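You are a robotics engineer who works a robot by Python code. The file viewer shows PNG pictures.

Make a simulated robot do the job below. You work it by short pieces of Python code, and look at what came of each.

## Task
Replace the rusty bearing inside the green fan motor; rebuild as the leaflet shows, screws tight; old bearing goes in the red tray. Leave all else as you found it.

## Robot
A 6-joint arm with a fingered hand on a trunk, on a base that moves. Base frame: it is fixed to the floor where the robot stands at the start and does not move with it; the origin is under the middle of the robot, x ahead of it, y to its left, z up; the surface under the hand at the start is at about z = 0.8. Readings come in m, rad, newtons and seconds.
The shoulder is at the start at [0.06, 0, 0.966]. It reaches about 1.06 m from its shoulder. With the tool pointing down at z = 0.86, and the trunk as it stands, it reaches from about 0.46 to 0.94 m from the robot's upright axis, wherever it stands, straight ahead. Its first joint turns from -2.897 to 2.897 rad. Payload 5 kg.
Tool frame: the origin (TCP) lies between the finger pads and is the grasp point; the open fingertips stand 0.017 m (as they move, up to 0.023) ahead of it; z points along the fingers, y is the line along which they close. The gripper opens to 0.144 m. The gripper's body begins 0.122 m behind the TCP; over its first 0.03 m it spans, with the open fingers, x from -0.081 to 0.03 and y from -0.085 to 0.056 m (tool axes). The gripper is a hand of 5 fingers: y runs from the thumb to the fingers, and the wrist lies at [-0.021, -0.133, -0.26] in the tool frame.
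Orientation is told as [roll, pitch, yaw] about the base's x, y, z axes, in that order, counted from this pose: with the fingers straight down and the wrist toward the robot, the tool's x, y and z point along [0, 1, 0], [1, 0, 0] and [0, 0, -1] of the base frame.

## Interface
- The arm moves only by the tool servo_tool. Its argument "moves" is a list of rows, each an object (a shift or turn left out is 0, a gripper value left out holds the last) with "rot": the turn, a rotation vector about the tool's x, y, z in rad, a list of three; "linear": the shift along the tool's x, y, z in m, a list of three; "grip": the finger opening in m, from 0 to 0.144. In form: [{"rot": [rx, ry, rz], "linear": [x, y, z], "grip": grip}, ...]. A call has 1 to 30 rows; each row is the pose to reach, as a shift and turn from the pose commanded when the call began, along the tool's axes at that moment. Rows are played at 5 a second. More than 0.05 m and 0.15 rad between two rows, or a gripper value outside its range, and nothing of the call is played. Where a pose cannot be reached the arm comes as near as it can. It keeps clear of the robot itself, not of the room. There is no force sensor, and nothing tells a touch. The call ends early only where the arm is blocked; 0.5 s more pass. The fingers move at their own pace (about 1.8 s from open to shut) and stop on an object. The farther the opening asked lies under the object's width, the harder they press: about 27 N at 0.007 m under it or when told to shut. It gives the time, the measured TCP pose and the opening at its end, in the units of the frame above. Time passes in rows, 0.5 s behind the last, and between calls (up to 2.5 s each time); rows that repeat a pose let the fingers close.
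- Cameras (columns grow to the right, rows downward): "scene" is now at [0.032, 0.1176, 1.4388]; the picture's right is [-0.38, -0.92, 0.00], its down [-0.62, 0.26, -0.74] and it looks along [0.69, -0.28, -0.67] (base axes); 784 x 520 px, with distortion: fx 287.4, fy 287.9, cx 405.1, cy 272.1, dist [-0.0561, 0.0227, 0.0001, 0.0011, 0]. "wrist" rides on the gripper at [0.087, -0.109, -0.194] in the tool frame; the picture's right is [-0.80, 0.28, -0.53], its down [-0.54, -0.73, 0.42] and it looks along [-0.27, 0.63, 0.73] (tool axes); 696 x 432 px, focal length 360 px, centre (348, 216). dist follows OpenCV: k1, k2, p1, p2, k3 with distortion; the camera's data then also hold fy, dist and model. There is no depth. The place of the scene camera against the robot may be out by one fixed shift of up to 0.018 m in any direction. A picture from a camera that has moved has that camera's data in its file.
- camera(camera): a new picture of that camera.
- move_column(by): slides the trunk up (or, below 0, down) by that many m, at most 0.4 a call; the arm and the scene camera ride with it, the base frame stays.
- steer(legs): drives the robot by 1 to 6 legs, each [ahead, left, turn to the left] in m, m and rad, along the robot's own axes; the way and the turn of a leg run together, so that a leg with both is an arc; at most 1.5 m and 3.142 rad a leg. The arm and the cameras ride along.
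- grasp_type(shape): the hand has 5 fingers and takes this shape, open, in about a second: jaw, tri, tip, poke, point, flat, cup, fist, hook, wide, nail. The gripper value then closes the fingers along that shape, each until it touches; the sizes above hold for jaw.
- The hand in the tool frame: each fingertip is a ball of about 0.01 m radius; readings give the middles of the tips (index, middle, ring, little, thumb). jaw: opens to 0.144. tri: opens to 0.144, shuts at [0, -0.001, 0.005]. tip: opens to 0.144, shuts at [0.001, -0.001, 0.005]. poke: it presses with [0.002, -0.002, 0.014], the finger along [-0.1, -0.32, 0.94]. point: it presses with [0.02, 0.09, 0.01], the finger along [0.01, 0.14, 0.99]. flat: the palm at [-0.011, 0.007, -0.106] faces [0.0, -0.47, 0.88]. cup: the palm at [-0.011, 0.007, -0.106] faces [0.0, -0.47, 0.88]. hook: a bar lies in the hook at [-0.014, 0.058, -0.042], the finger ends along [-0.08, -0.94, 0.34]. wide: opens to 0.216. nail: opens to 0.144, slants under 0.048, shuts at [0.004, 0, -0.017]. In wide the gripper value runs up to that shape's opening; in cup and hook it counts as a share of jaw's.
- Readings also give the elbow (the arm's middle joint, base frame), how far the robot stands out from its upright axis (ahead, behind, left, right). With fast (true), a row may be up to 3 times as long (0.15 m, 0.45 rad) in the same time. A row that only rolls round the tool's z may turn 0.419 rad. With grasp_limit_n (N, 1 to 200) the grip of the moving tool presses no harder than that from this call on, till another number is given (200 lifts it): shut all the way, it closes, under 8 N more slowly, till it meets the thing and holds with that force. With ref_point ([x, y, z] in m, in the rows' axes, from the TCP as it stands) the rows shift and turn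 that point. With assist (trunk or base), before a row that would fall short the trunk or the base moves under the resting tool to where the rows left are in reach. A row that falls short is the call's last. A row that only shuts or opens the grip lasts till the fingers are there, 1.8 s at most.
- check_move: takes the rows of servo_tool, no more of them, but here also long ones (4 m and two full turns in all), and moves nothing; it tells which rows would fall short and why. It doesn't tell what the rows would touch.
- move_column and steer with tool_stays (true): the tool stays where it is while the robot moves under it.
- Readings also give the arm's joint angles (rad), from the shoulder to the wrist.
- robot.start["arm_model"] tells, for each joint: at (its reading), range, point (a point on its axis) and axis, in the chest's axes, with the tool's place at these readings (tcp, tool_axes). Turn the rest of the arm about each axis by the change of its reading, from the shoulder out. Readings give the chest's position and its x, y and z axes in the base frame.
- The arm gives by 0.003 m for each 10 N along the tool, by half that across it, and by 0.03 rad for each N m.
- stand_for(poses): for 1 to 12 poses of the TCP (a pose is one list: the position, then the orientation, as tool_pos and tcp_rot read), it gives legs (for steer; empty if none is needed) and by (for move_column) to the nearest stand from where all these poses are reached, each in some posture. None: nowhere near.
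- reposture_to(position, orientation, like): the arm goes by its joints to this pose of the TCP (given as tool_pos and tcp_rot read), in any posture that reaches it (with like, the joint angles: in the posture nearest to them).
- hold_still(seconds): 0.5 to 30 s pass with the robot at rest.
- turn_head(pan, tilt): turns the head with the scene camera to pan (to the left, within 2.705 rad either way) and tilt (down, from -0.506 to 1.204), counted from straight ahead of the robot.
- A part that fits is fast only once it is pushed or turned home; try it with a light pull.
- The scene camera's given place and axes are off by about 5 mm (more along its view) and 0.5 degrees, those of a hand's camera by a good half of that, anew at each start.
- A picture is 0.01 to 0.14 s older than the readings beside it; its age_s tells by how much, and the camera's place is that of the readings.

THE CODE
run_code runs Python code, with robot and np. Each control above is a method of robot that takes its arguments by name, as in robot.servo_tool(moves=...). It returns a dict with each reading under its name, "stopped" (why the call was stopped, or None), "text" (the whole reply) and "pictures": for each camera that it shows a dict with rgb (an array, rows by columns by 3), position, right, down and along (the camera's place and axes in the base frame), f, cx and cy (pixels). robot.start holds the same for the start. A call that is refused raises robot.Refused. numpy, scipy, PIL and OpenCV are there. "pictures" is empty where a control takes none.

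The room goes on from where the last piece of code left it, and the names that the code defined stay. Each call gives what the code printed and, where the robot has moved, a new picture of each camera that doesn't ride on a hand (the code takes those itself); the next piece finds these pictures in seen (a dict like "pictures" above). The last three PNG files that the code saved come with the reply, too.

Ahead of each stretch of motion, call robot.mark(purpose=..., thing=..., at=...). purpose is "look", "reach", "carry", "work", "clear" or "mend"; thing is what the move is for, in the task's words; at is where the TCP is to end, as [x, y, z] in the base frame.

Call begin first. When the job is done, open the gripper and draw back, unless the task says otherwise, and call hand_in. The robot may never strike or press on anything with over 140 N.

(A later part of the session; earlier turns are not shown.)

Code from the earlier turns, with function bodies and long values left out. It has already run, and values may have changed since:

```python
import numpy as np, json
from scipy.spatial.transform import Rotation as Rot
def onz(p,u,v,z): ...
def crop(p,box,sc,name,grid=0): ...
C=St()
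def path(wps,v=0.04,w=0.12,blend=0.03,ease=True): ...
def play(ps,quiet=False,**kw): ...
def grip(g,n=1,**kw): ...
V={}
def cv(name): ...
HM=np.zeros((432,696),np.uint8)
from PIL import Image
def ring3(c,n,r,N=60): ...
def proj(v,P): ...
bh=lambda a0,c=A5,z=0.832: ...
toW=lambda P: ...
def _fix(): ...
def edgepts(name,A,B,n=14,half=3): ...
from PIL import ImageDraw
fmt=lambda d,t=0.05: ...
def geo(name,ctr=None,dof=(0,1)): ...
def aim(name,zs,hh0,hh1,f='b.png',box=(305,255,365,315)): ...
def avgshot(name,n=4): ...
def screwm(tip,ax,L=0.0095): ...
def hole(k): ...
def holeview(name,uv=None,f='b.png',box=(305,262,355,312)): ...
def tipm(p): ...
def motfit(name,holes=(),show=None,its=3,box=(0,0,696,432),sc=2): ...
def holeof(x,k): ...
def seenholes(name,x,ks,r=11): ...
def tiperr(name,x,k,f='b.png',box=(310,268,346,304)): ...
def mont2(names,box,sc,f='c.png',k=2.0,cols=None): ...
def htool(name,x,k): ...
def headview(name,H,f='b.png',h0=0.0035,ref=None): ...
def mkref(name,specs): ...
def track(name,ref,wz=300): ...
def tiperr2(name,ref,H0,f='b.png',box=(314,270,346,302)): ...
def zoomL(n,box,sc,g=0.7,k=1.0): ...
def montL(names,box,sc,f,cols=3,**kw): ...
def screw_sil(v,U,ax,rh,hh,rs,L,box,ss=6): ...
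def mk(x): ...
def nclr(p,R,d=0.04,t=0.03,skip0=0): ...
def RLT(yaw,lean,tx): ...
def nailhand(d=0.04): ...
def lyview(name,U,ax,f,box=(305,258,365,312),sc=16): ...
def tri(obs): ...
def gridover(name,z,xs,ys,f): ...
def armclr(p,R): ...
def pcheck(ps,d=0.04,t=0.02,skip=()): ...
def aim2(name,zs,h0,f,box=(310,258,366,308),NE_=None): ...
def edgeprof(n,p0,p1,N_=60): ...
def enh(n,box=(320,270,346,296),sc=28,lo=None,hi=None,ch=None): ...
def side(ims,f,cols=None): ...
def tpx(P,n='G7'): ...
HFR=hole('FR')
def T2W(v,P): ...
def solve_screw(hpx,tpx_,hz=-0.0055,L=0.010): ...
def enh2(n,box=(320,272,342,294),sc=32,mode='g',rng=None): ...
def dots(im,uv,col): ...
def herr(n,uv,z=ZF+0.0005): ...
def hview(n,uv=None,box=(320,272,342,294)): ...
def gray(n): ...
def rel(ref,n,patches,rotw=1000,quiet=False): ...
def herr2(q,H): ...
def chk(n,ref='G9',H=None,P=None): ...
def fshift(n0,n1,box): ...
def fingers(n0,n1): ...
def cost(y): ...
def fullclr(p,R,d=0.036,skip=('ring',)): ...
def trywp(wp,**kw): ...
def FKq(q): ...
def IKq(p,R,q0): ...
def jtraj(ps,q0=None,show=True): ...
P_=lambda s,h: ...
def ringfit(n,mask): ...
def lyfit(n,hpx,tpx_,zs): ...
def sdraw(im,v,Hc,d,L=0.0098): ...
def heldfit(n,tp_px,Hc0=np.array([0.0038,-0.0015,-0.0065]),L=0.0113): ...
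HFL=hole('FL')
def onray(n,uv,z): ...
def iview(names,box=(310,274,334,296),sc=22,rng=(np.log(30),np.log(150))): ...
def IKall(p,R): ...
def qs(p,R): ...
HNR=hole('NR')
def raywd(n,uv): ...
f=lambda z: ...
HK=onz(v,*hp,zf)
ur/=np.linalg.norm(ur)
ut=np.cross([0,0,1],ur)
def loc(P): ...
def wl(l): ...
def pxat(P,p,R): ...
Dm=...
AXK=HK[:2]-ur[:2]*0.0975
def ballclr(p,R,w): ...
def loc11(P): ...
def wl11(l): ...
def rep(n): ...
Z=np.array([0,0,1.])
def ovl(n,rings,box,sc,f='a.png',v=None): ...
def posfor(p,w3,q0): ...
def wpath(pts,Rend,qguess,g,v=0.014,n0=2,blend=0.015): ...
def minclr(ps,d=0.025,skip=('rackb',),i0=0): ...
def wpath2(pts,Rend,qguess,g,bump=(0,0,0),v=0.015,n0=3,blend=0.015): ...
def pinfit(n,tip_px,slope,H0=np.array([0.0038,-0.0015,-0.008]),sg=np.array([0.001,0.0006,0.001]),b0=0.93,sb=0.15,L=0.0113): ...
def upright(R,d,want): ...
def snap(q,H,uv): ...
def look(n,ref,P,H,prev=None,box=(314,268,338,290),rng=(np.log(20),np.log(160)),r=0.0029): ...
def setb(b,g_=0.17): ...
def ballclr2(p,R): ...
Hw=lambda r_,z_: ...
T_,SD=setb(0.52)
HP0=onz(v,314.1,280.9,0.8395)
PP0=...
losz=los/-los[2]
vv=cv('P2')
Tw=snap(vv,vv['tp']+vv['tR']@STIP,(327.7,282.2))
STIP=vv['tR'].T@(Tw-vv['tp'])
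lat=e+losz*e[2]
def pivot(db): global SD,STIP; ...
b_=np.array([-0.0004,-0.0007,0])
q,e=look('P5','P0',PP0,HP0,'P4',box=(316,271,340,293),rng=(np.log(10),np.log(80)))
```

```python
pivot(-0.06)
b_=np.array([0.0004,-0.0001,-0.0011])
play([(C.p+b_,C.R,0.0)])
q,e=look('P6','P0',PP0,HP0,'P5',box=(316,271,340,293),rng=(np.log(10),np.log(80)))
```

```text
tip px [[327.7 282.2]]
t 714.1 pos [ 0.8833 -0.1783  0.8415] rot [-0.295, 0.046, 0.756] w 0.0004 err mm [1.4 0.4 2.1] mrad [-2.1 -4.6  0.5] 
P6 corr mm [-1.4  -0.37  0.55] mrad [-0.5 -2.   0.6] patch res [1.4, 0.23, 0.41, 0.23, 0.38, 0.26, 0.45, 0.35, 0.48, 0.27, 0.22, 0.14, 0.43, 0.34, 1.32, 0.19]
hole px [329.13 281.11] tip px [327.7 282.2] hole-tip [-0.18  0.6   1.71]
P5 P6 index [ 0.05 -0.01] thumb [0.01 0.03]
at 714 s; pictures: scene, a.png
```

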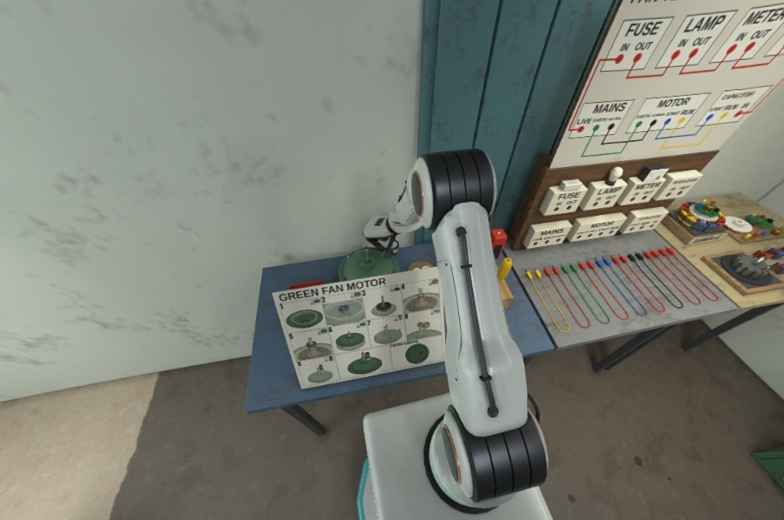

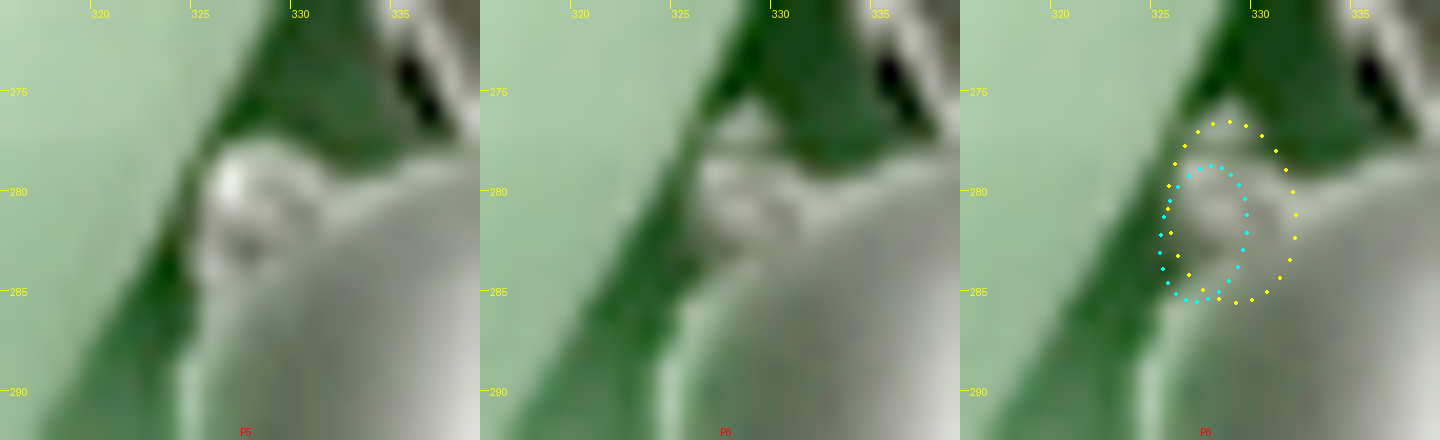

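```python
robot.mark(purpose='work',thing='last cover screw into the FR hole',at=(C.p+[0,0,-0.003]).tolist())
b_=-0.0007*ur+0.0002*ut+np.array([0,0,-0.0016])
play([(C.p+b_*0.5,C.R,0.0),(C.p+b_,C.R,0.0)])
q,e=look('P7','P0',PP0,HP0,'P6',box=(318,269,342,291),rng=(np.log(10),np.log(80)))
```

```text
t 714.6 pos [ 0.8824 -0.1779  0.8404] rot [-0.295, 0.046, 0.756] w 0.0004 err mm [0.8 0.1 2.6] mrad [-2.1 -4.6  0.5] 
P7 corr mm [-0.36 -1.08  0.98] mrad [ 0.8 -1.5 -0. ] patch res [1.36, 0.24, 0.38, 0.29, 0.36, 0.28, 0.45, 0.31, 0.34, 0.26, 0.24, 0.18, 0.49, 0.36, 1.26, 0.16]
hole px [329.73 281.52] tip px [327.7 282.2] hole-tip [-0.65  0.35  2.64]
P6 P7 index [0.02 0.01] thumb [0.04 0.  ]
at 715 s; pictures: scene, a.png
```

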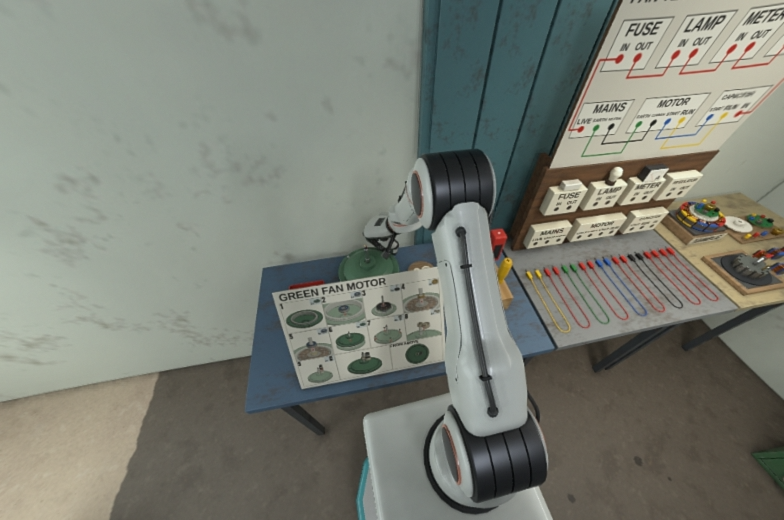

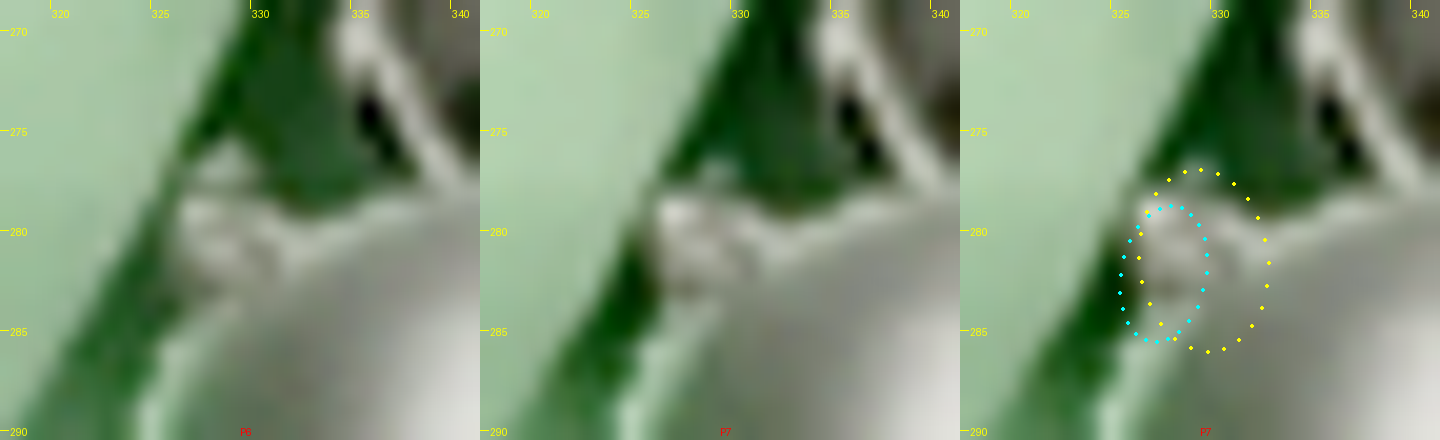

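```python
b_=-0.0013*ur+0.0003*ut+np.array([0,0,-0.0016])
play([(C.p+b_*0.5,C.R,0.0),(C.p+b_,C.R,0.0)])
q,e=look('P8','P0',PP0,HP0,'P7',box=(318,269,342,291),rng=(np.log(10),np.log(80)))
hd=q['tp']+q['tR']@(STIP-0.0113*SD)-HP0; print('head rad,tan,z',np.round([hd@ur*1000,hd@ut*1000,hd[2]*1000],1))
```

```text
t 715.3 pos [ 0.8819 -0.1777  0.8385] rot [-0.295, 0.046, 0.756] w 0.0004 err mm [ 0.9 -0.8  2.3] mrad [-2.1 -4.6  0.5] 
P8 corr mm [-0.29  0.    1.24] mrad [ 0.3 -2.2  2.1] patch res [1.39, 0.27, 0.39, 0.31, 0.5, 0.26, 0.63, 0.33, 0.47, 0.36, 0.24, 0.24, 0.48, 0.38, 1.15, 0.19]
hole px [332.58 282.73] tip px [327.7 282.2] hole-tip [ 0.27 -0.78  4.02]
P7 P8 index [ 0.33 -0.05] thumb [0.09 0.1 ]
head rad,tan,z [ 1.7 -1.1  6.9]
at 715 s; pictures: scene, a.png
```

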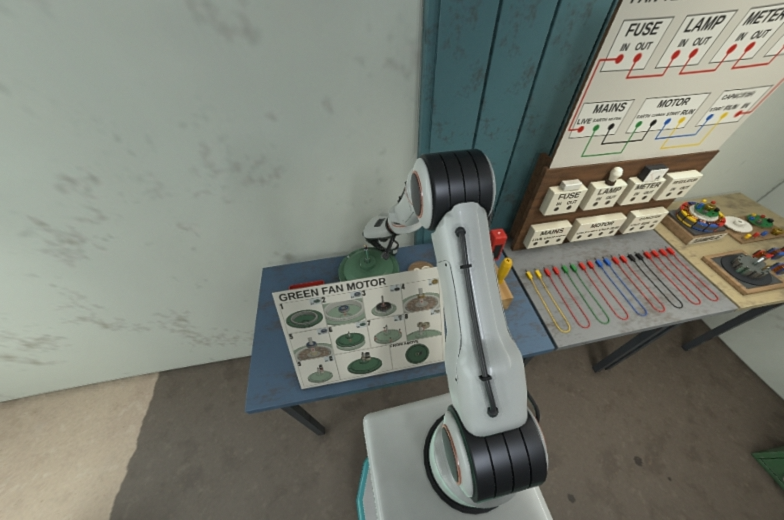

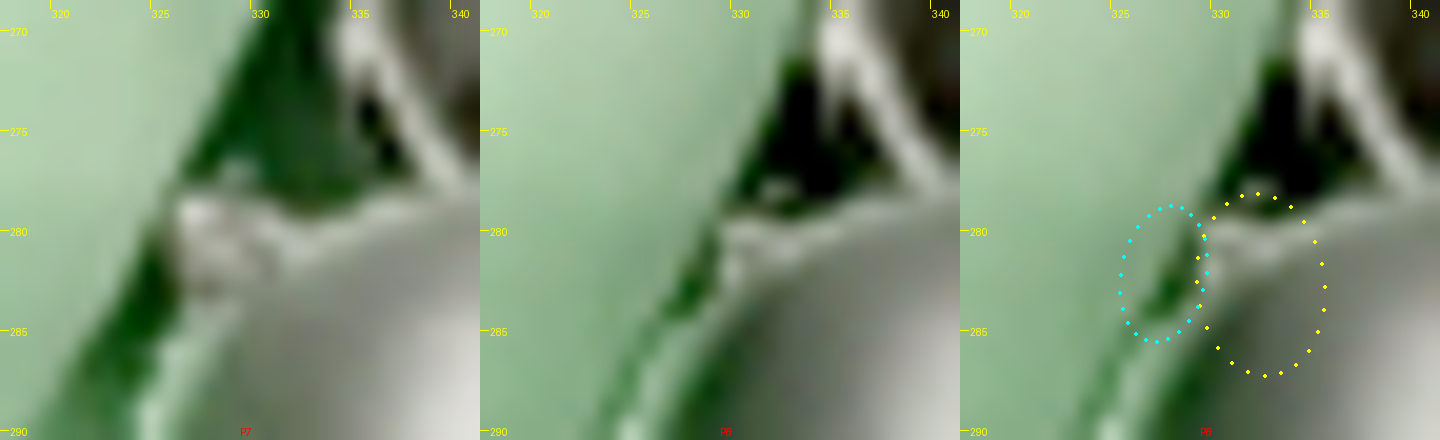

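```python
robot.mark(purpose='clear',thing='last cover screw',at=C.p.tolist())
grip(0.012,2)
avgshot('P9',8); q=rel('P0','P9',PP0)
im=enh2('P9',(318,264,352,296),26,'c',(np.log(10),np.log(110))); sdraw(im,q,HP0+[0,0,0.0056],-Z,0.0037); im.save('a.png')
```

```text
t 717.0 pos [ 0.8813 -0.1767  0.8387] rot [-0.296, 0.046, 0.754] w 0.0115 err mm [0.3 0.2 2.5] mrad [-2.8 -5.3 -1.4] 
P9 corr mm [-0.54  0.02  1.07] mrad [ 1.4 -1.5  2.2] patch res [1.27, 0.27, 0.44, 0.32, 0.47, 0.24, 0.73, 0.35, 0.37, 0.27, 0.17, 0.22, 0.57, 0.43, 1.34, 0.18]
at 717 s; pictures: scene, a.png
```

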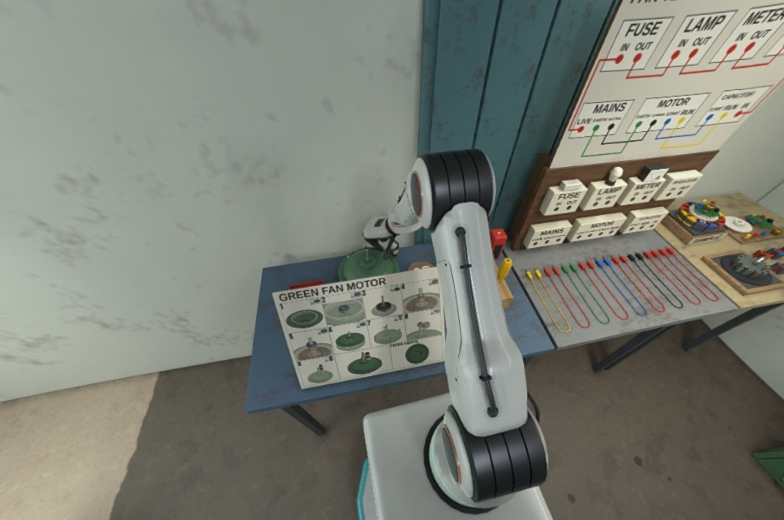

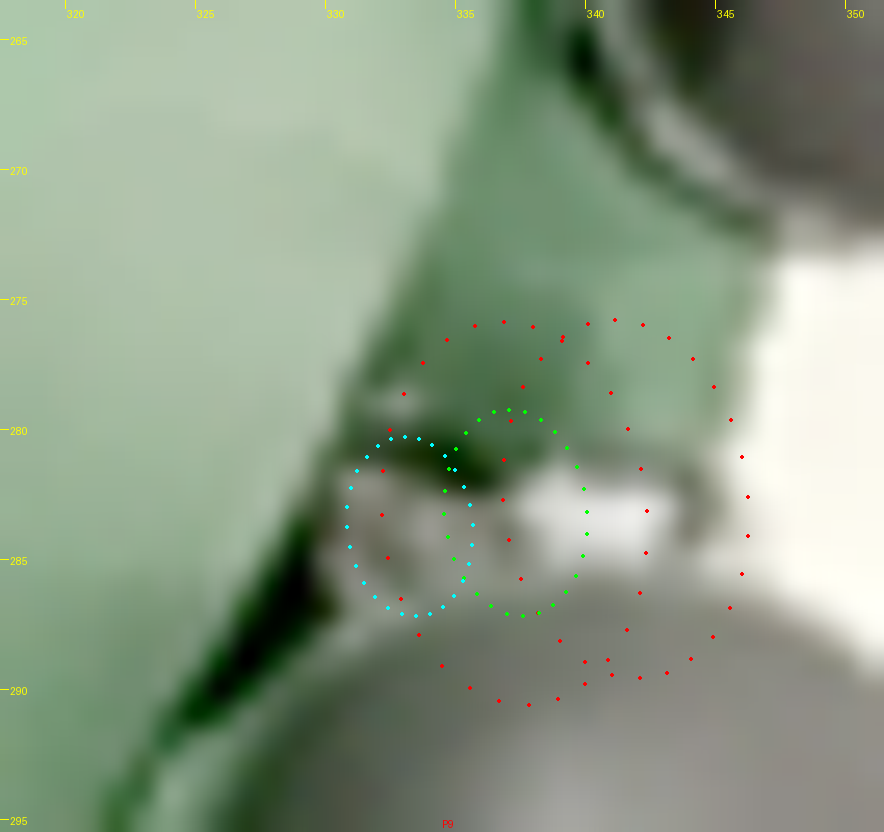

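```python
dP=HP0-HK
def lp(l): return HP0+(l[0]*ur+l[1]*ut+l[2]*Z)/1000
def ballclr3(p,R,w):
    o=[]
    for c,r in (([0.0053-w*0.1,0.010+w*0.55,-0.0156],0.0098),([0.003,-0.013+0.0-max(w-0.004,0)*0.5,-0.0178],0.0105)):
        P=p-dP+R@np.array(c); rz=np.array([np.linalg.norm(P[:2]-AXK),P[2]-HK[2]]); o.append(round((np.linalg.norm(Dm-rz,axis=1).min()-r)*1000,1)); o.append(round((rz[1]-r)*1000,1))
    return o
print('now',ballclr3(q['tp'],q['tR'],0.0),ballclr3(q['tp'],q['tR'],0.012))
Hx=lp((2.0,-2.5,7.8)); print('head in tool now',(q['tR'].T@(Hx-q['tp'])*1000).round(1),proj(q,Hx))
HCr=np.array([0.0038,-0.0015,-0.0085])
for y_,l_,t_ in ((0.7,0.08,-0.03),(0.72,0.12,-0.05),(0.68,0.05,-0.08),(0.7,0.0,-0.1)):
    R=RLT(y_,l_,t_)
    for hl in ((2.0,-2.5,7.8),(-0.6,-0.2,5.6)):
        p=lp(hl)-R@HCr; print((y_,l_,t_),hl,ballclr3(p,R,0.0),ballclr3(p,R,0.012),nclr(p,R,0.03,1)['wall'][0],IKq(p,R,C.last['joint angles']).round(2))
```

```text
now [-1.5, 3.3, 1.2, 6.4] [0.4, 3.4, 1.9, 6.6]
head in tool now [ 2.  -2.8 -8.4] [[342.5595 287.7542]]
(0.7, 0.08, -0.03) (2.0, -2.5, 7.8) [2.6, 5.3, 4.2, 6.3] [4.8, 5.6, 4.6, 6.2] 0.012 [ 0.12  0.85  0.    1.57 -1.81 -0.53  1.39]
(0.7, 0.08, -0.03) (-0.6, -0.2, 5.6) [-0.3, 3.1, 0.7, 4.1] [2.2, 3.4, 1.1, 4.0] 0.013 [ 0.11  0.85  0.    1.57 -1.8  -0.53  1.39]
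(0.72, 0.12, -0.05) (2.0, -2.5, 7.8) [2.1, 5.4, 4.0, 6.0] [4.2, 5.9, 4.5, 5.8] 0.016 [ 0.11  0.83  0.    1.6  -1.71 -0.51  1.25]
(0.72, 0.12, -0.05) (-0.6, -0.2, 5.6) [-0.8, 3.2, 0.6, 3.8] [1.5, 3.7, 1.1, 3.6] 0.016 [ 0.11  0.84  0.    1.6  -1.7  -0.51  1.24]
(0.68, 0.05, -0.08) (2.0, -2.5, 7.8) [3.1, 5.9, 4.1, 5.7] [5.5, 6.5, 4.4, 5.4] 0.014 [ 0.14  0.85  0.    1.58 -1.68 -0.57  1.31]
(0.68, 0.05, -0.08) (-0.6, -0.2, 5.6) [0.2, 3.7, 0.7, 3.5] [2.8, 4.3, 1.0, 3.2] 0.014 [ 0.13  0.85  0.    1.59 -1.67 -0.57  1.3 ]
(0.7, 0.0, -0.1) (2.0, -2.5, 7.8) [3.3, 6.2, 4.6, 5.4] [5.6, 6.9, 5.0, 5.0] 0.012 [ 0.16  0.88  0.    1.55 -1.68 -0.66  1.36]
(0.7, 0.0, -0.1) (-0.6, -0.2, 5.6) [0.4, 4.0, 1.3, 3.2] [2.9, 4.7, 1.6, 2.8] 0.013 [ 0.15  0.88  0.    1.55 -1.68 -0.65  1.35]
at 717 s; pictures: none, as the robot has not moved
```

```python
Ru=RLT(0.70,0.0,-0.08); offq=q['tp']-C.p
pu=Hx-Ru@HCr-offq
robot.mark(purpose='mend',thing='last cover screw (stand it straight in the FR hole)',at=pu.tolist())
ps=path([(pu,Ru,0.012)],v=0.003,w=0.06)
print(pcheck(ps,0.03)); play(ps)
avgshot('P10',10); print(C.last['joint angles'])
Image.fromarray(V['P10']['rgb']).resize((1392,864),Image.BICUBIC).save('b.png')
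q10_=rel('P0','P10',PP0)
im=enh2('P10',(320,266,354,298),26,'c',(np.log(10),np.log(110))); d=lp((0.3,-0.4,0))-Hx; d/=np.linalg.norm(d); sdraw(im,q10_,Hx,d,0.0065); dots(im,proj(q10_,ring3(HP0,Z,0.003,24)),(255,255,0)); im.save('a.png')
```

```text
7 {'dome': (-0.001, [0.881, -0.177, 0.836]), 'wall': (0.01, [0.88, -0.177, 0.835])} every row is in reach
({'dome': (-0.001, [0.881, -0.177, 0.836]), 'wall': (0.01, [0.88, -0.177, 0.835])}, 'every row is in reach')
t 718.8 pos [ 0.8802 -0.1773  0.8361] rot [0.001, -0.077, 0.696] w 0.0125 err mm [-0.1 -0.4  0.7] mrad [-1.2  2.9 -3.9] 
[0.152, 0.885, 0.0, 1.531, -1.737, -0.642, 1.412]
P10 corr mm [-0.75 -0.98  0.25] mrad [ 1.5 -2.4  2.8] patch res [0.72, 0.41, 1.21, 0.79, 0.58, 0.95, 0.84, 1.33, 1.3, 0.33, 0.5, 1.53, 0.9, 0.52, 1.29, 0.52]
at 719 s; pictures: scene, b.png, a.png
```

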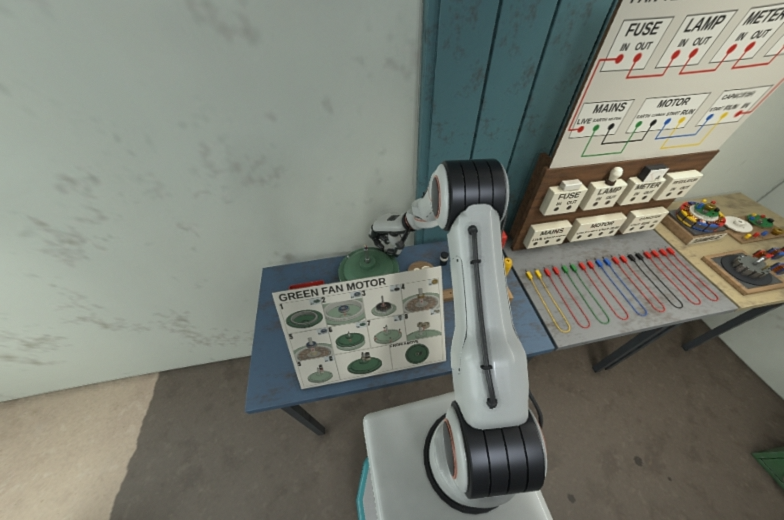

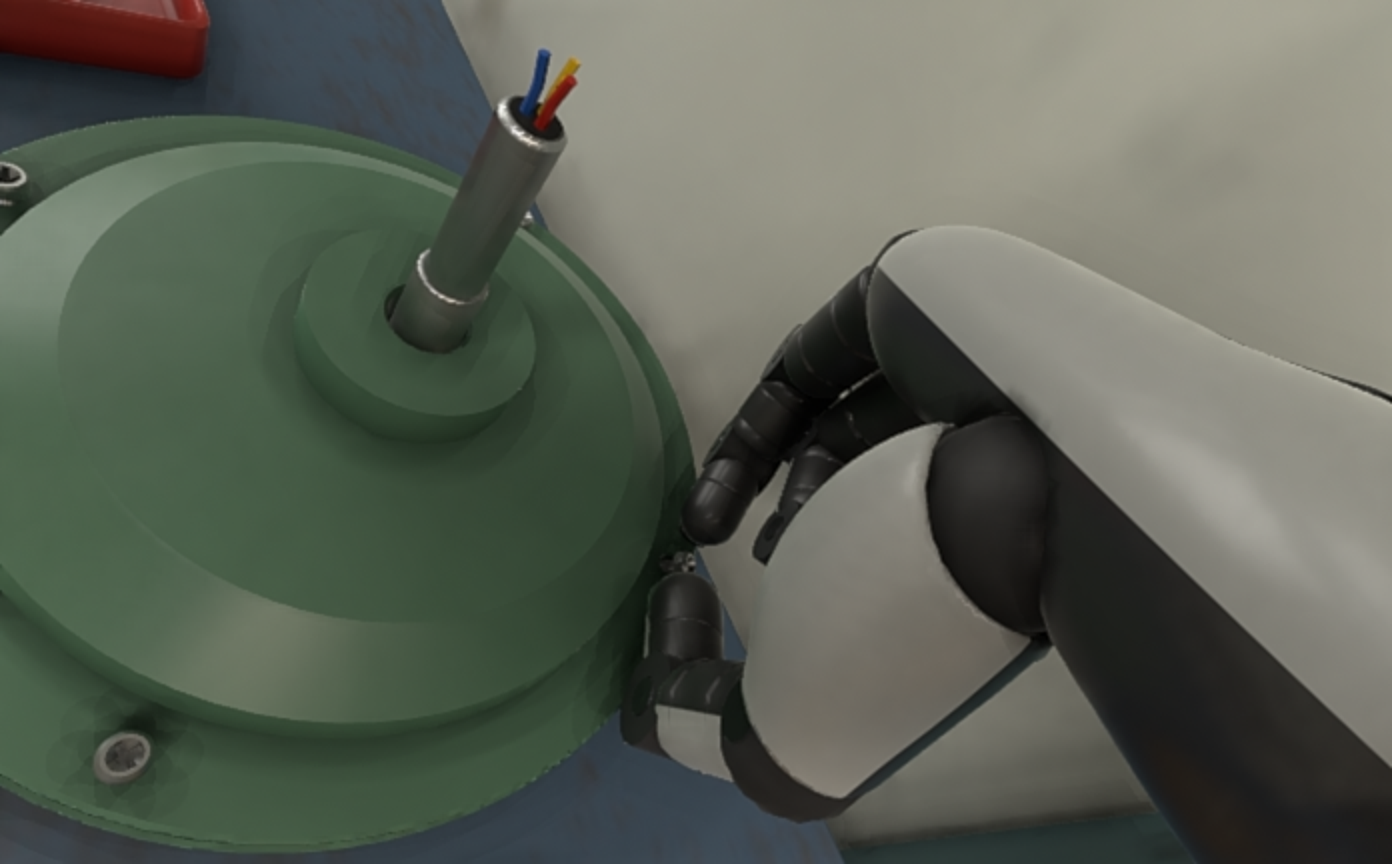

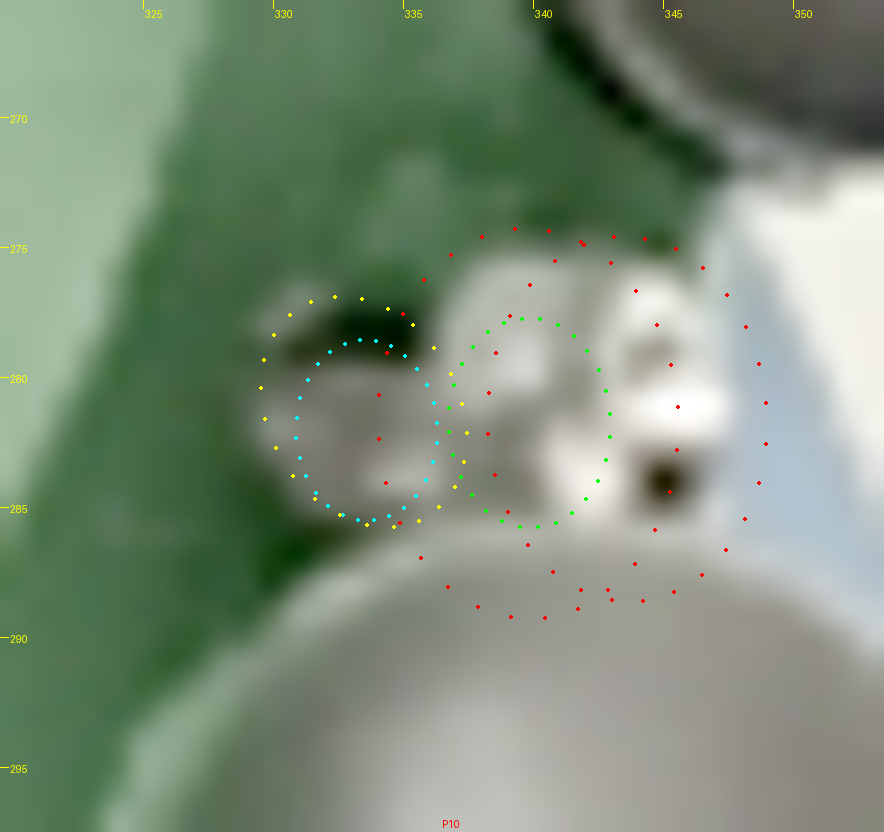

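```python
H10p=snap(q10_,Hx,(342.0,281.9)); ht=q10_['tR'].T@(H10p-q10_['tp']); print('head in tool',ht*1000)
ax_t=q10_['tR'].T@(lp((-0.6,-0.2,7.8))-q10_['tp']); print('axis in tool',ax_t*1000)
dl=np.array([ht[0]-0.0040,ax_t[1]+0.0015-0.0003,0.0]); print(dl*1000)
p1=C.p+C.R@dl
play([(C.p+C.R@dl*0.5,C.R,0.012),(p1,C.R,0.012)])
avgshot('P11',8); q11_=rel('P0','P11',PP0)
grip(0.0,3,grasp_limit_n=5)
avgshot('P12',8); q12_=rel('P0','P12',PP0); print(C.last['fingertips'])
ims=[]
for n,qq in (('P11',q11_),('P12',q12_)):
    im=enh2(n,(320,266,354,298),16,'c',(np.log(10),np.log(110))); dots(im,proj(qq,ring3(HP0,Z,0.003,24)),(255,255,0)); ims.append(im); print('hole in tool',(qq['tR'].T@(HP0-qq['tp'])*1000).round(1))
side(ims,'a.png',2)
```

```text
head in tool [  4.7562  -0.9162 -10.9123]
axis in tool [  7.6273   1.3393 -10.697 ]
[0.7562 2.5393 0.    ]
t 719.4 pos [ 0.8817 -0.1757  0.8378] rot [0.0, -0.077, 0.696] w 0.0125 err mm [-0.  -1.   2.2] mrad [-1.9  2.3 -4. ] 
P11 corr mm [-0.64 -0.62  0.12] mrad [ 2.6  0.6 -0.3] patch res [0.8, 0.39, 1.29, 0.73, 0.61, 0.91, 0.93, 1.27, 1.27, 0.38, 0.53, 1.39, 0.79, 0.55, 1.35, 0.46]
t 721.1 pos [ 0.8816 -0.1754  0.8377] rot [0.0, -0.079, 0.696] w 0.0015 err mm [-0.1 -0.7  2.1] mrad [-0.6  0.8 -4. ] 
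P12 corr mm [-0.07 -0.24 -0.06] mrad [0.6 3.  0.7] patch res [0.83, 0.4, 1.33, 0.72, 0.66, 0.93, 0.88, 1.28, 1.23, 0.44, 0.57, 1.34, 0.71, 0.57, 1.29, 0.42]
[[0.0054, 0.0111, -0.0165], [-0.0121, -0.0045, -0.0804], [-0.0337, -0.009, -0.0896], [-0.0512, -0.0093, -0.0964], [0.0039, -0.0128, -0.0174]]
hole in tool [ 5.8 -1.5 -2.3]
hole in tool [ 5.6 -2.3 -2.7]
at 721 s; pictures: scene, a.png
```

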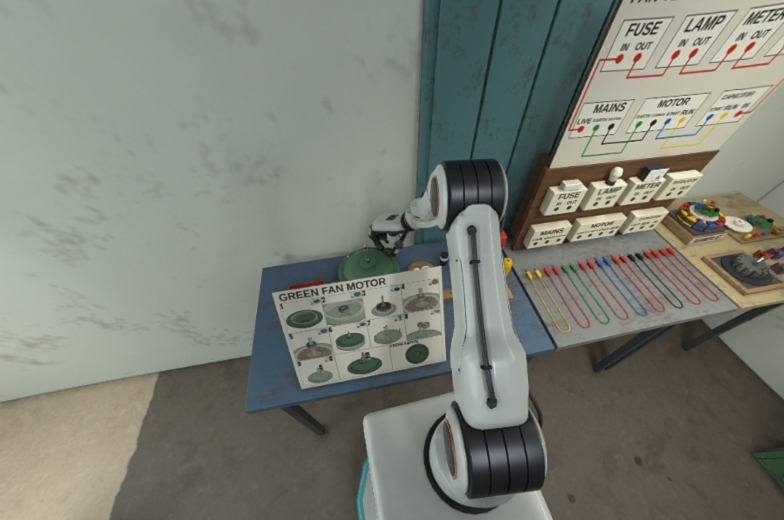

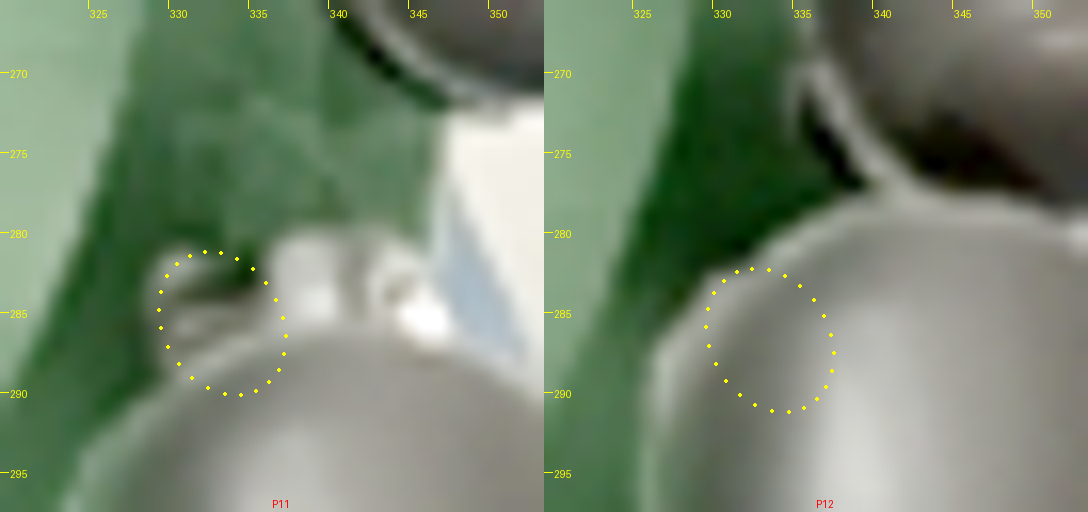

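```python
a_=C.R@np.array([0.0020,0,0])
play([(C.p+a_*0.5,C.R,0.0),(C.p+a_,C.R,0.0),(C.p+a_+[0,0,-0.0013],C.R,0.0)])
avgshot('P13',8); q13_=rel('P0','P13',PP0); print(C.last['fingertips']); fingers('P12','P13')
print('hole in tool',(q13_['tR'].T@(HP0-q13_['tp'])*1000).round(1), ballclr3(q13_['tp'],q13_['tR'],0.0))
side([enh2(n,(320,262,356,298),14,'c',(np.log(10),np.log(110))) for n in ('P12','P13')],'a.png',2)
```

```text
t 722.0 pos [ 0.8828 -0.1725  0.8364] rot [0.0, -0.079, 0.696] w 0.0005 err mm [2.4 0.7 2.1] mrad [-0.6  0.8 -4. ] 
P13 corr mm [-1.18 -0.53 -0.37] mrad [1.5 3.4 0.2] patch res [0.71, 0.39, 1.42, 0.66, 0.64, 0.89, 0.91, 1.24, 1.25, 0.3, 0.6, 1.38, 0.63, 0.56, 1.22, 0.4]
[[0.005, 0.0102, -0.016], [-0.0123, -0.0042, -0.0805], [-0.0358, -0.0071, -0.0922], [-0.0511, -0.0084, -0.0987], [0.0031, -0.0117, -0.0176]]
P12 P13 index [0.08 0.38] thumb [ 0.5  -1.98]
hole in tool [ 3.9 -2.  -2.6] [1.2, 4.0, 2.0, 3.8]
at 722 s; pictures: scene, a.png
```

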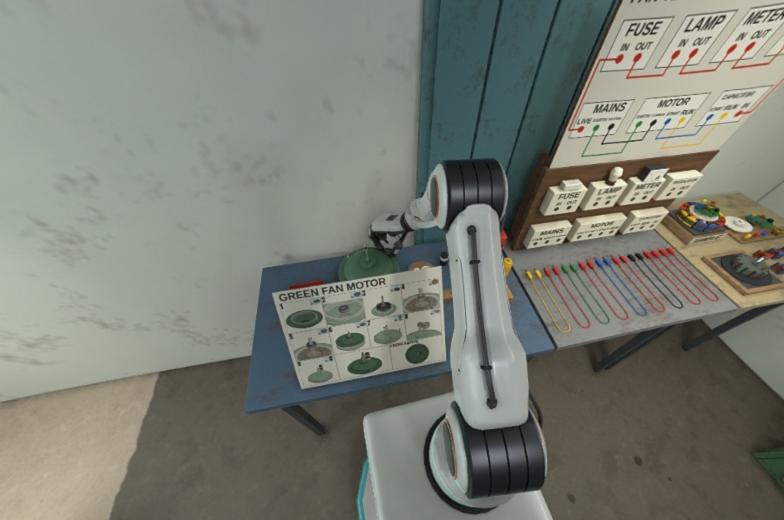

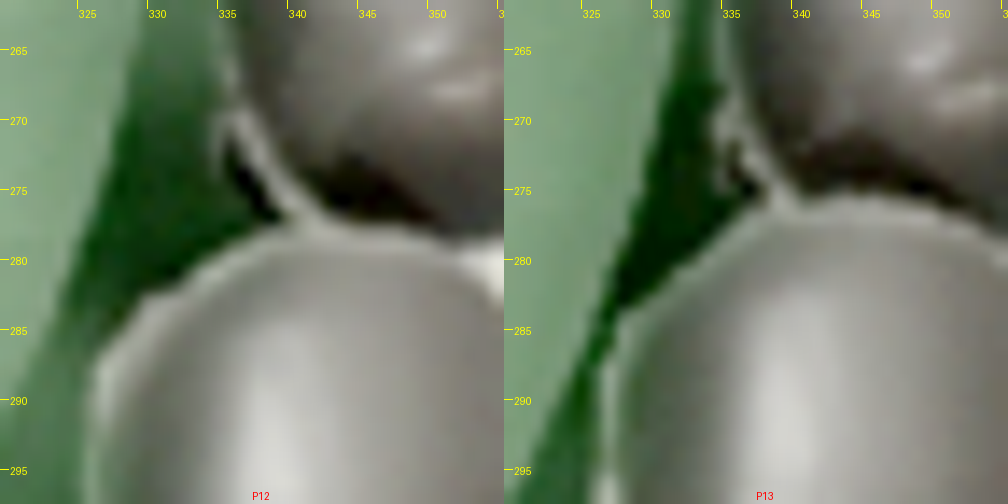

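```python
robot.mark(purpose='clear',thing='last cover screw',at=C.p.tolist())
grip(0.016,2)
avgshot('P14',10); q14_=rel('P0','P14',PP0); print('hole in tool',(q14_['tR'].T@(HP0-q14_['tp'])*1000).round(1))
im=enh2('P14',(322,266,356,298),26,'c',(np.log(10),np.log(110))); sdraw(im,q14_,lp((-0.8,-0.3,5.6)),-Z,0.0037); dots(im,proj(q14_,ring3(HP0,Z,0.003,24)),(255,255,0)); im.save('a.png')
```

```text
t 723.7 pos [ 0.8802 -0.1743  0.8366] rot [0.0, -0.077, 0.696] w 0.0165 err mm [-0.2 -1.1  2.3] mrad [-1.9  2.3 -4. ] 
P14 corr mm [ 0.33  0.5  -0.56] mrad [ 3.8 -3.3  1.1] patch res [0.72, 0.57, 1.41, 0.78, 0.59, 0.9, 0.99, 1.24, 1.33, 0.28, 0.56, 1.48, 0.92, 0.45, 1.16, 0.36]
hole in tool [ 3.8 -2.  -3. ]
at 724 s; pictures: scene, a.png
```

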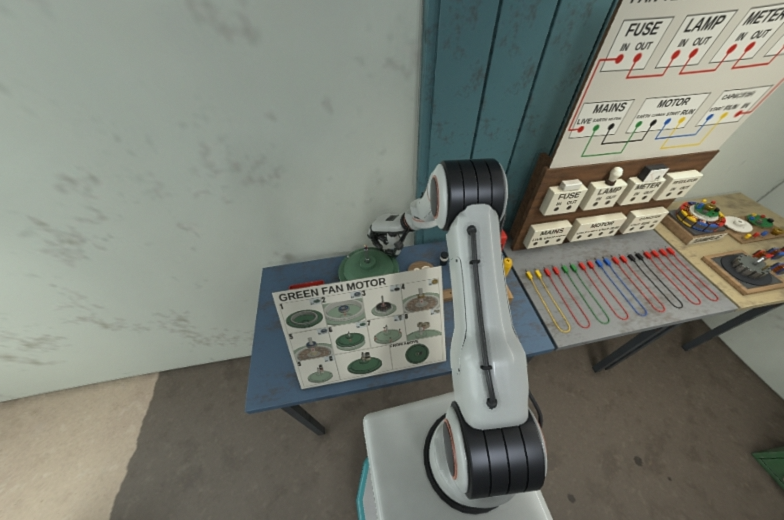

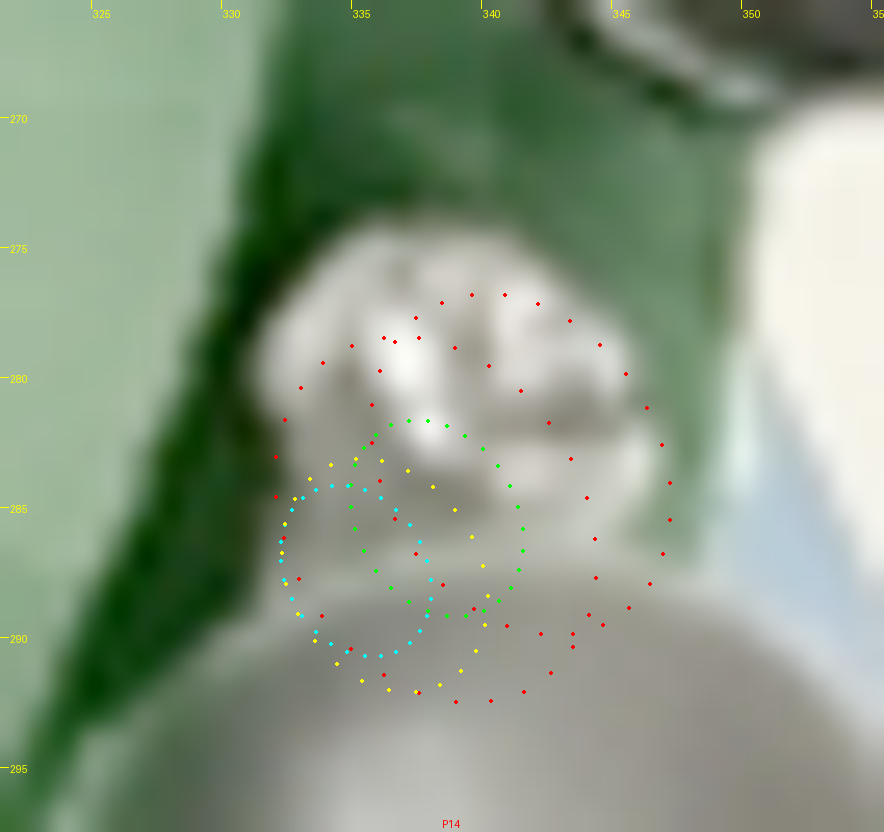

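```python
def lc(P): d=P-HP0; return np.round(np.array([d@ur,d@ut,d[2]])*1000,1)
for z in (4.5,5.6,6.5,7.5,8.5): print(lc(onz(q14_,338.8,281.3,HP0[2]+z/1000)),(onz(q14_,338.8,281.3,HP0[2]+z/1000)-HP0)[:2].round(4))
side([crop(V['P0'],(0,0,40,40),10,'c.png',10),crop(V['P0'],(30,330,70,370),10,'c.png',10),crop(V['K16'],(36,150,76,190),10,'c.png',10),crop(V['K16'],(68,332,108,372),10,'c.png',10),crop(V['P0'],(265,66,305,106),10,'c.png',10),crop(V['P14'],(320,262,360,302),10,'c.png',10)],'a.png',3)
```

```text
[-1.6  2.   4.5] [0.0004 0.0026]
[-2.1  1.3  5.6] [-0.0005  0.0024]
[-2.6  0.7  6.5] [-0.0012  0.0023]
[-3.  -0.   7.5] [-0.0021  0.0022]
[-3.5 -0.7  8.5] [-0.0029  0.0021]
at 724 s; pictures: c.png, a.png
```

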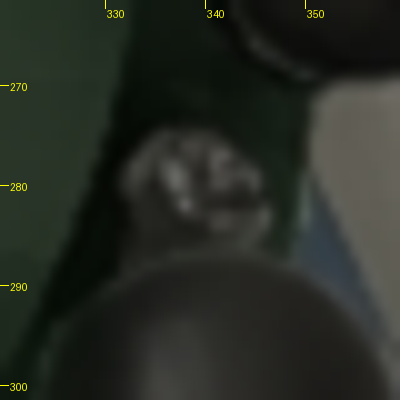

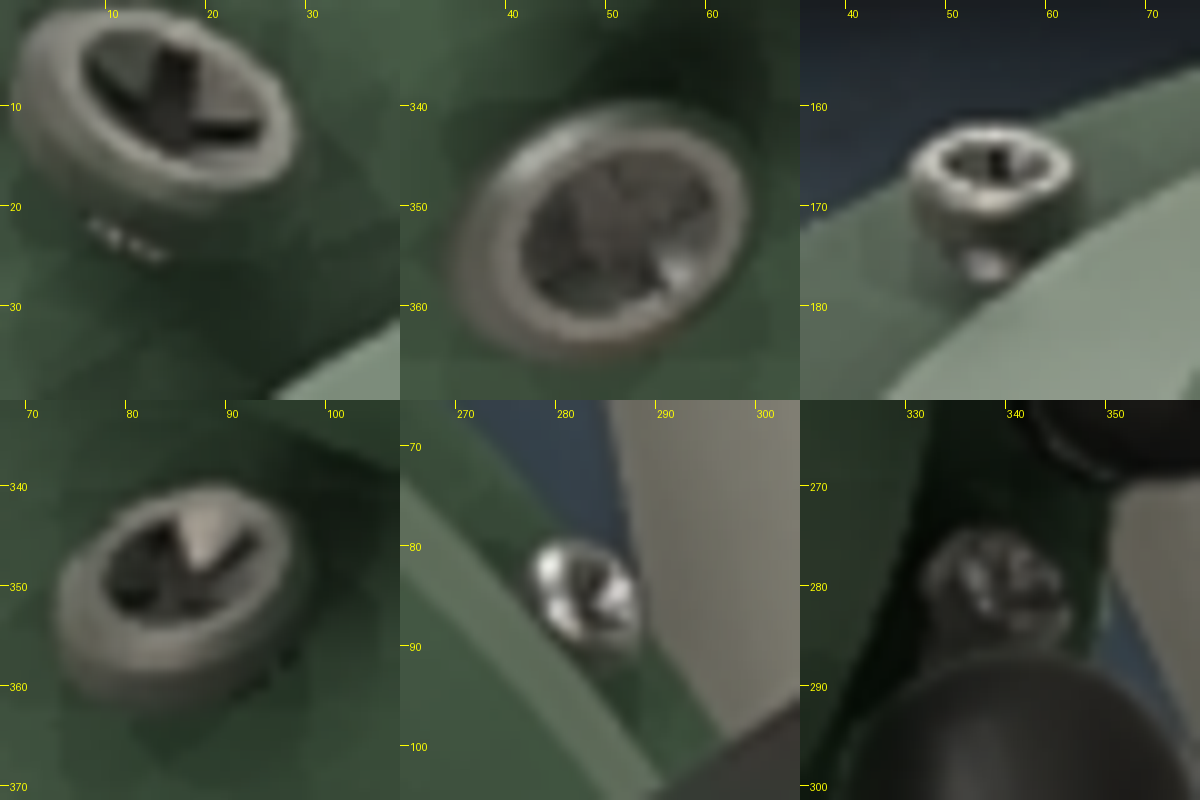

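```python
grip(0.028,1)
avgshot('P15',14); q15_=rel('P0','P15',PP0)
ims=[enh2('P15',(324,268,352,298),20,'c',(np.log(10),np.log(110))),enh2('P15',(324,268,352,298),20,'g'),enh2('P15',(324,268,352,298),20,'c',(np.log(10),np.log(110)))]
sdraw(ims[2],q15_,lp((-0.8,-0.3,5.6)),-Z,0.0037); dots(ims[2],proj(q15_,ring3(HP0,Z,0.003,24)),(255,255,0)); side(ims,'a.png',3)
```

```text
t 724.5 pos [ 0.8801 -0.1743  0.8366] rot [0.0, -0.077, 0.696] w 0.0269 err mm [-0.3 -1.1  2.3] mrad [-1.9  2.3 -4. ] 
P15 corr mm [ 0.27  0.33 -0.44] mrad [ 3.8 -3.9 -0.1] patch res [0.75, 0.5, 1.41, 0.76, 0.6, 0.9, 0.98, 1.23, 1.35, 0.29, 0.59, 1.48, 1.36, 0.46, 1.21, 0.36]
at 725 s; pictures: scene, a.png
```

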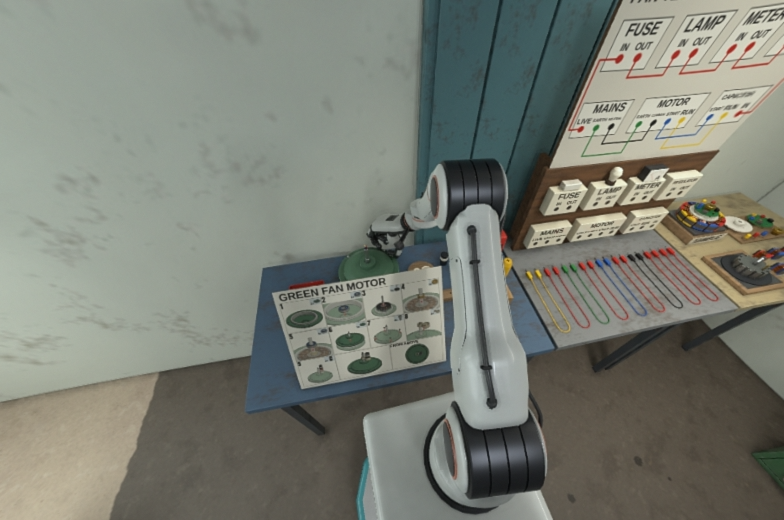

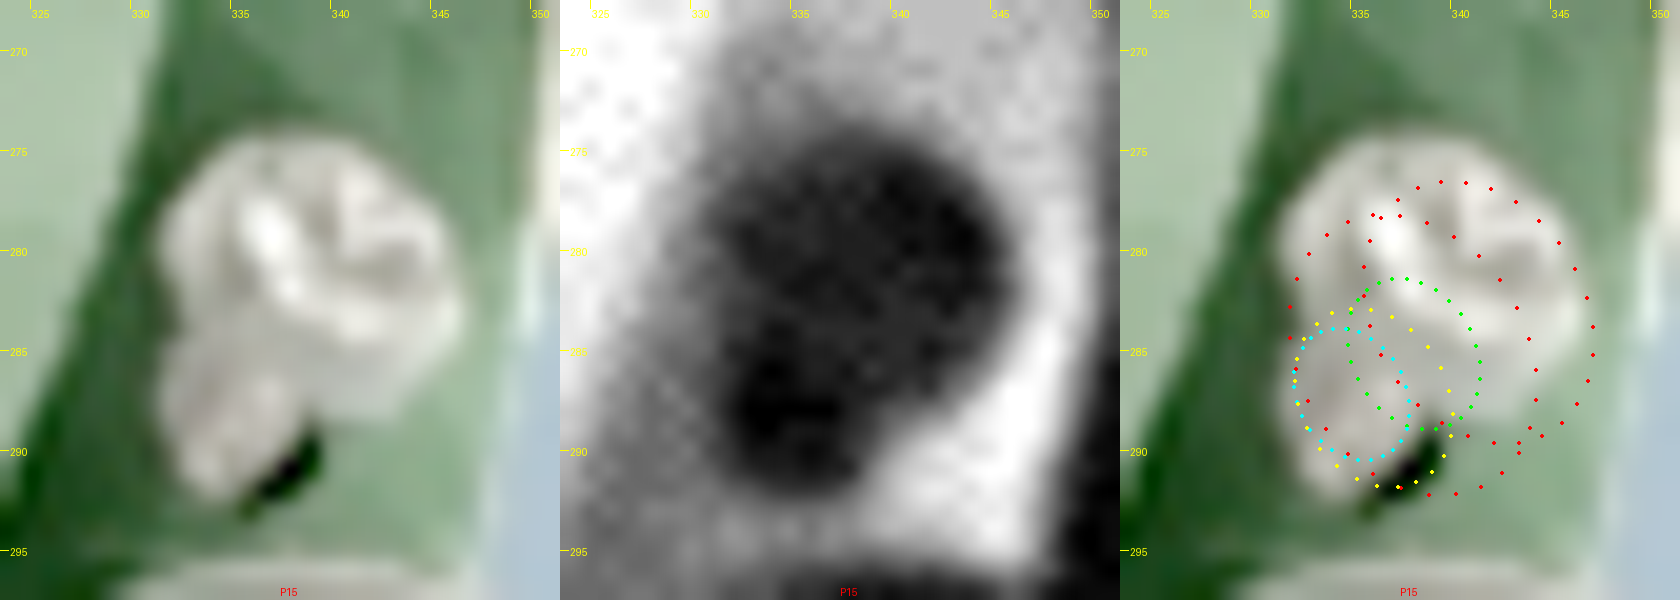

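```python
keys=list(V.keys()); HL={'FR':np.r_[HFR[:2],0.8395],'FL':np.r_[HFL[:2],0.8395],'NR':np.r_[HNR[:2],0.8395],'NL':np.r_[hole('NL')[:2],0.8395]}
i0=keys.index('o0')
for k,H in HL.items():
    o=[]
    for n in keys[i0:]:
        try: vv=cv(n)
        except Exception: continue
        c=vv['position']-H; dist=np.linalg.norm(c)
        if -c@vv['along']<0.05: continue
        u=proj(vv,H)[0]
        if 6<u[0]<690 and 6<u[1]<426 and not HM[int(u[1]),int(u[0])]: o.append((round(np.degrees(np.arccos(c[2]/dist))),n,round(dist,2),u.round().astype(int).tolist()))
    print(k,sorted(o)[:22])
```

```text
FR [(21, 'A4', 0.32, [190, 267]), (21, 'A5', 0.33, [191, 268]), (21, 'A6', 0.33, [193, 269]), (21, 'A7', 0.33, [192, 268]), (23, 'C2', 0.42, [231, 283]), (23, 'L6', 0.21, [233, 318]), (25, 'B2', 0.38, [199, 252]), (25, 'L10', 0.2, [227, 307]), (25, 'L2', 0.2, [197, 238]), (25, 'q4', 0.39, [200, 242]), (26, 'L7', 0.19, [221, 302]), (26, 'L8', 0.19, [227, 299]), (26, 'L9', 0.19, [226, 300]), (26, 'q0', 0.38, [209, 237]), (27, 'A8', 0.35, [206, 237]), (28, 'A3', 0.35, [204, 235]), (28, 'L4', 0.18, [215, 226]), (28, 'o7', 0.36, [236, 245]), (29, 'A9', 0.34, [213, 229]), (29, 'C3', 0.36, [243, 263]), (30, 'B0', 0.32, [218, 219]), (30, 'B1', 0.32, [220, 221])]
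FL [(3, 'x2', 0.21, [171, 309]), (4, 'D4', 0.2, [67, 370]), (5, 'D5', 0.19, [59, 367]), (5, 'D6', 0.19, [65, 362]), (5, 'D7', 0.19, [63, 366]), (5, 'D8', 0.19, [60, 364]), (5, 'D9', 0.2, [64, 366]), (6, 'D10', 0.19, [67, 361]), (6, 'D11', 0.19, [64, 359]), (6, 'D12', 0.19, [58, 357]), (6, 'D13', 0.19, [63, 356]), (6, 'o7', 0.32, [199, 407]), (8, 'A3', 0.31, [152, 410]), (8, 'A8', 0.31, [155, 412]), (8, 'B2', 0.35, [152, 412]), (8, 'C4', 0.28, [207, 417]), (8, 'o0', 0.26, [204, 392]), (8, 'o1', 0.24, [206, 386]), (8, 'o2', 0.24, [207, 389]), (8, 'o3', 0.24, [207, 387]), (8, 'o4', 0.24, [206, 387]), (8, 'o5', 0.24, [207, 386])]
NR [(7, 'P11', 0.19, [66, 392]), (7, 'P12', 0.19, [66, 393]), (7, 'P13', 0.19, [68, 396]), (7, 'P14', 0.19, [72, 392]), (7, 'P15', 0.19, [72, 392]), (8, 'H2', 0.17, [7, 363]), (8, 'K10', 0.2, [63, 357]), (8, 'P10', 0.19, [67, 385]), (9, 'H0', 0.18, [14, 357]), (9, 'H1', 0.17, [13, 358]), (9, 'H3', 0.19, [13, 358]), (9, 'L5', 0.17, [93, 330]), (10, 'K17', 0.19, [68, 353]), (10, 'K18', 0.19, [67, 352]), (10, 'K19', 0.19, [71, 349]), (10, 'K20', 0.18, [68, 348]), (10, 'K23', 0.2, [63, 351]), (10, 'P0', 0.19, [55, 353]), (11, 'K21', 0.18, [69, 347]), (11, 'K22', 0.18, [69, 347]), (11, 'P1', 0.18, [69, 359]), (11, 'P2', 0.18, [65, 362])]
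NL [(34, 'P0', 0.22, [19, 23]), (35, 'P1', 0.21, [31, 17]), (35, 'P2', 0.21, [26, 14]), (36, 'P3', 0.21, [21, 9]), (36, 'P4', 0.21, [20, 9]), (36, 'P5', 0.21, [25, 7]), (36, 'P6', 0.21, [22, 7]), (36, 'P7', 0.21, [25, 7]), (36, 'P9', 0.21, [30, 8]), (39, 'K10', 0.25, [41, 83]), (41, 'H3', 0.25, [40, 66]), (41, 'P14', 0.24, [9, 107]), (41, 'P15', 0.24, [9, 107]), (42, 'H0', 0.24, [43, 53]), (42, 'K17', 0.25, [49, 86]), (42, 'K23', 0.26, [45, 88]), (43, 'H1', 0.23, [43, 42]), (43, 'H2', 0.23, [39, 43]), (43, 'K18', 0.25, [48, 80]), (43, 'K19', 0.25, [50, 79]), (43, 'K20', 0.25, [48, 74]), (43, 'K21', 0.25, [48, 73])]
at 725 s; pictures: none, as the robot has not moved
```

```python
def hv(n,k,h=14,sc=14,rng=None):
    vv=cv(n); u=proj(vv,HL[k])[0]; b=(int(u[0])-h,int(u[1])-h,int(u[0])+h,int(u[1])+h)
    im=enh2(n,b,sc,'l',rng); dr=ImageDraw.Draw(im)
    o=np.array([40,im.height-40.])
    for d_,c in (([0.002,0,0],(255,0,0)),([0,0.002,0],(0,255,0)),([0,0,-0.003],(0,128,255))):
        e_=(proj(vv,HL[k]+np.array(d_))[0]-u)*sc*0.5; dr.line([tuple(o),tuple(o+e_)],fill=c,width=2)
    dr.text((im.width-40,im.height-26),k,fill=(255,0,0)); return im
side([hv('L6','FR'),hv('L10','FR'),hv('L2','FR'),hv('L7','FR'),hv('L4','FR'),hv('D6','FL'),hv('D13','FL'),hv('x2','FL')],'a.png',4)
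```

```text
at 725 s; pictures: a.png
```

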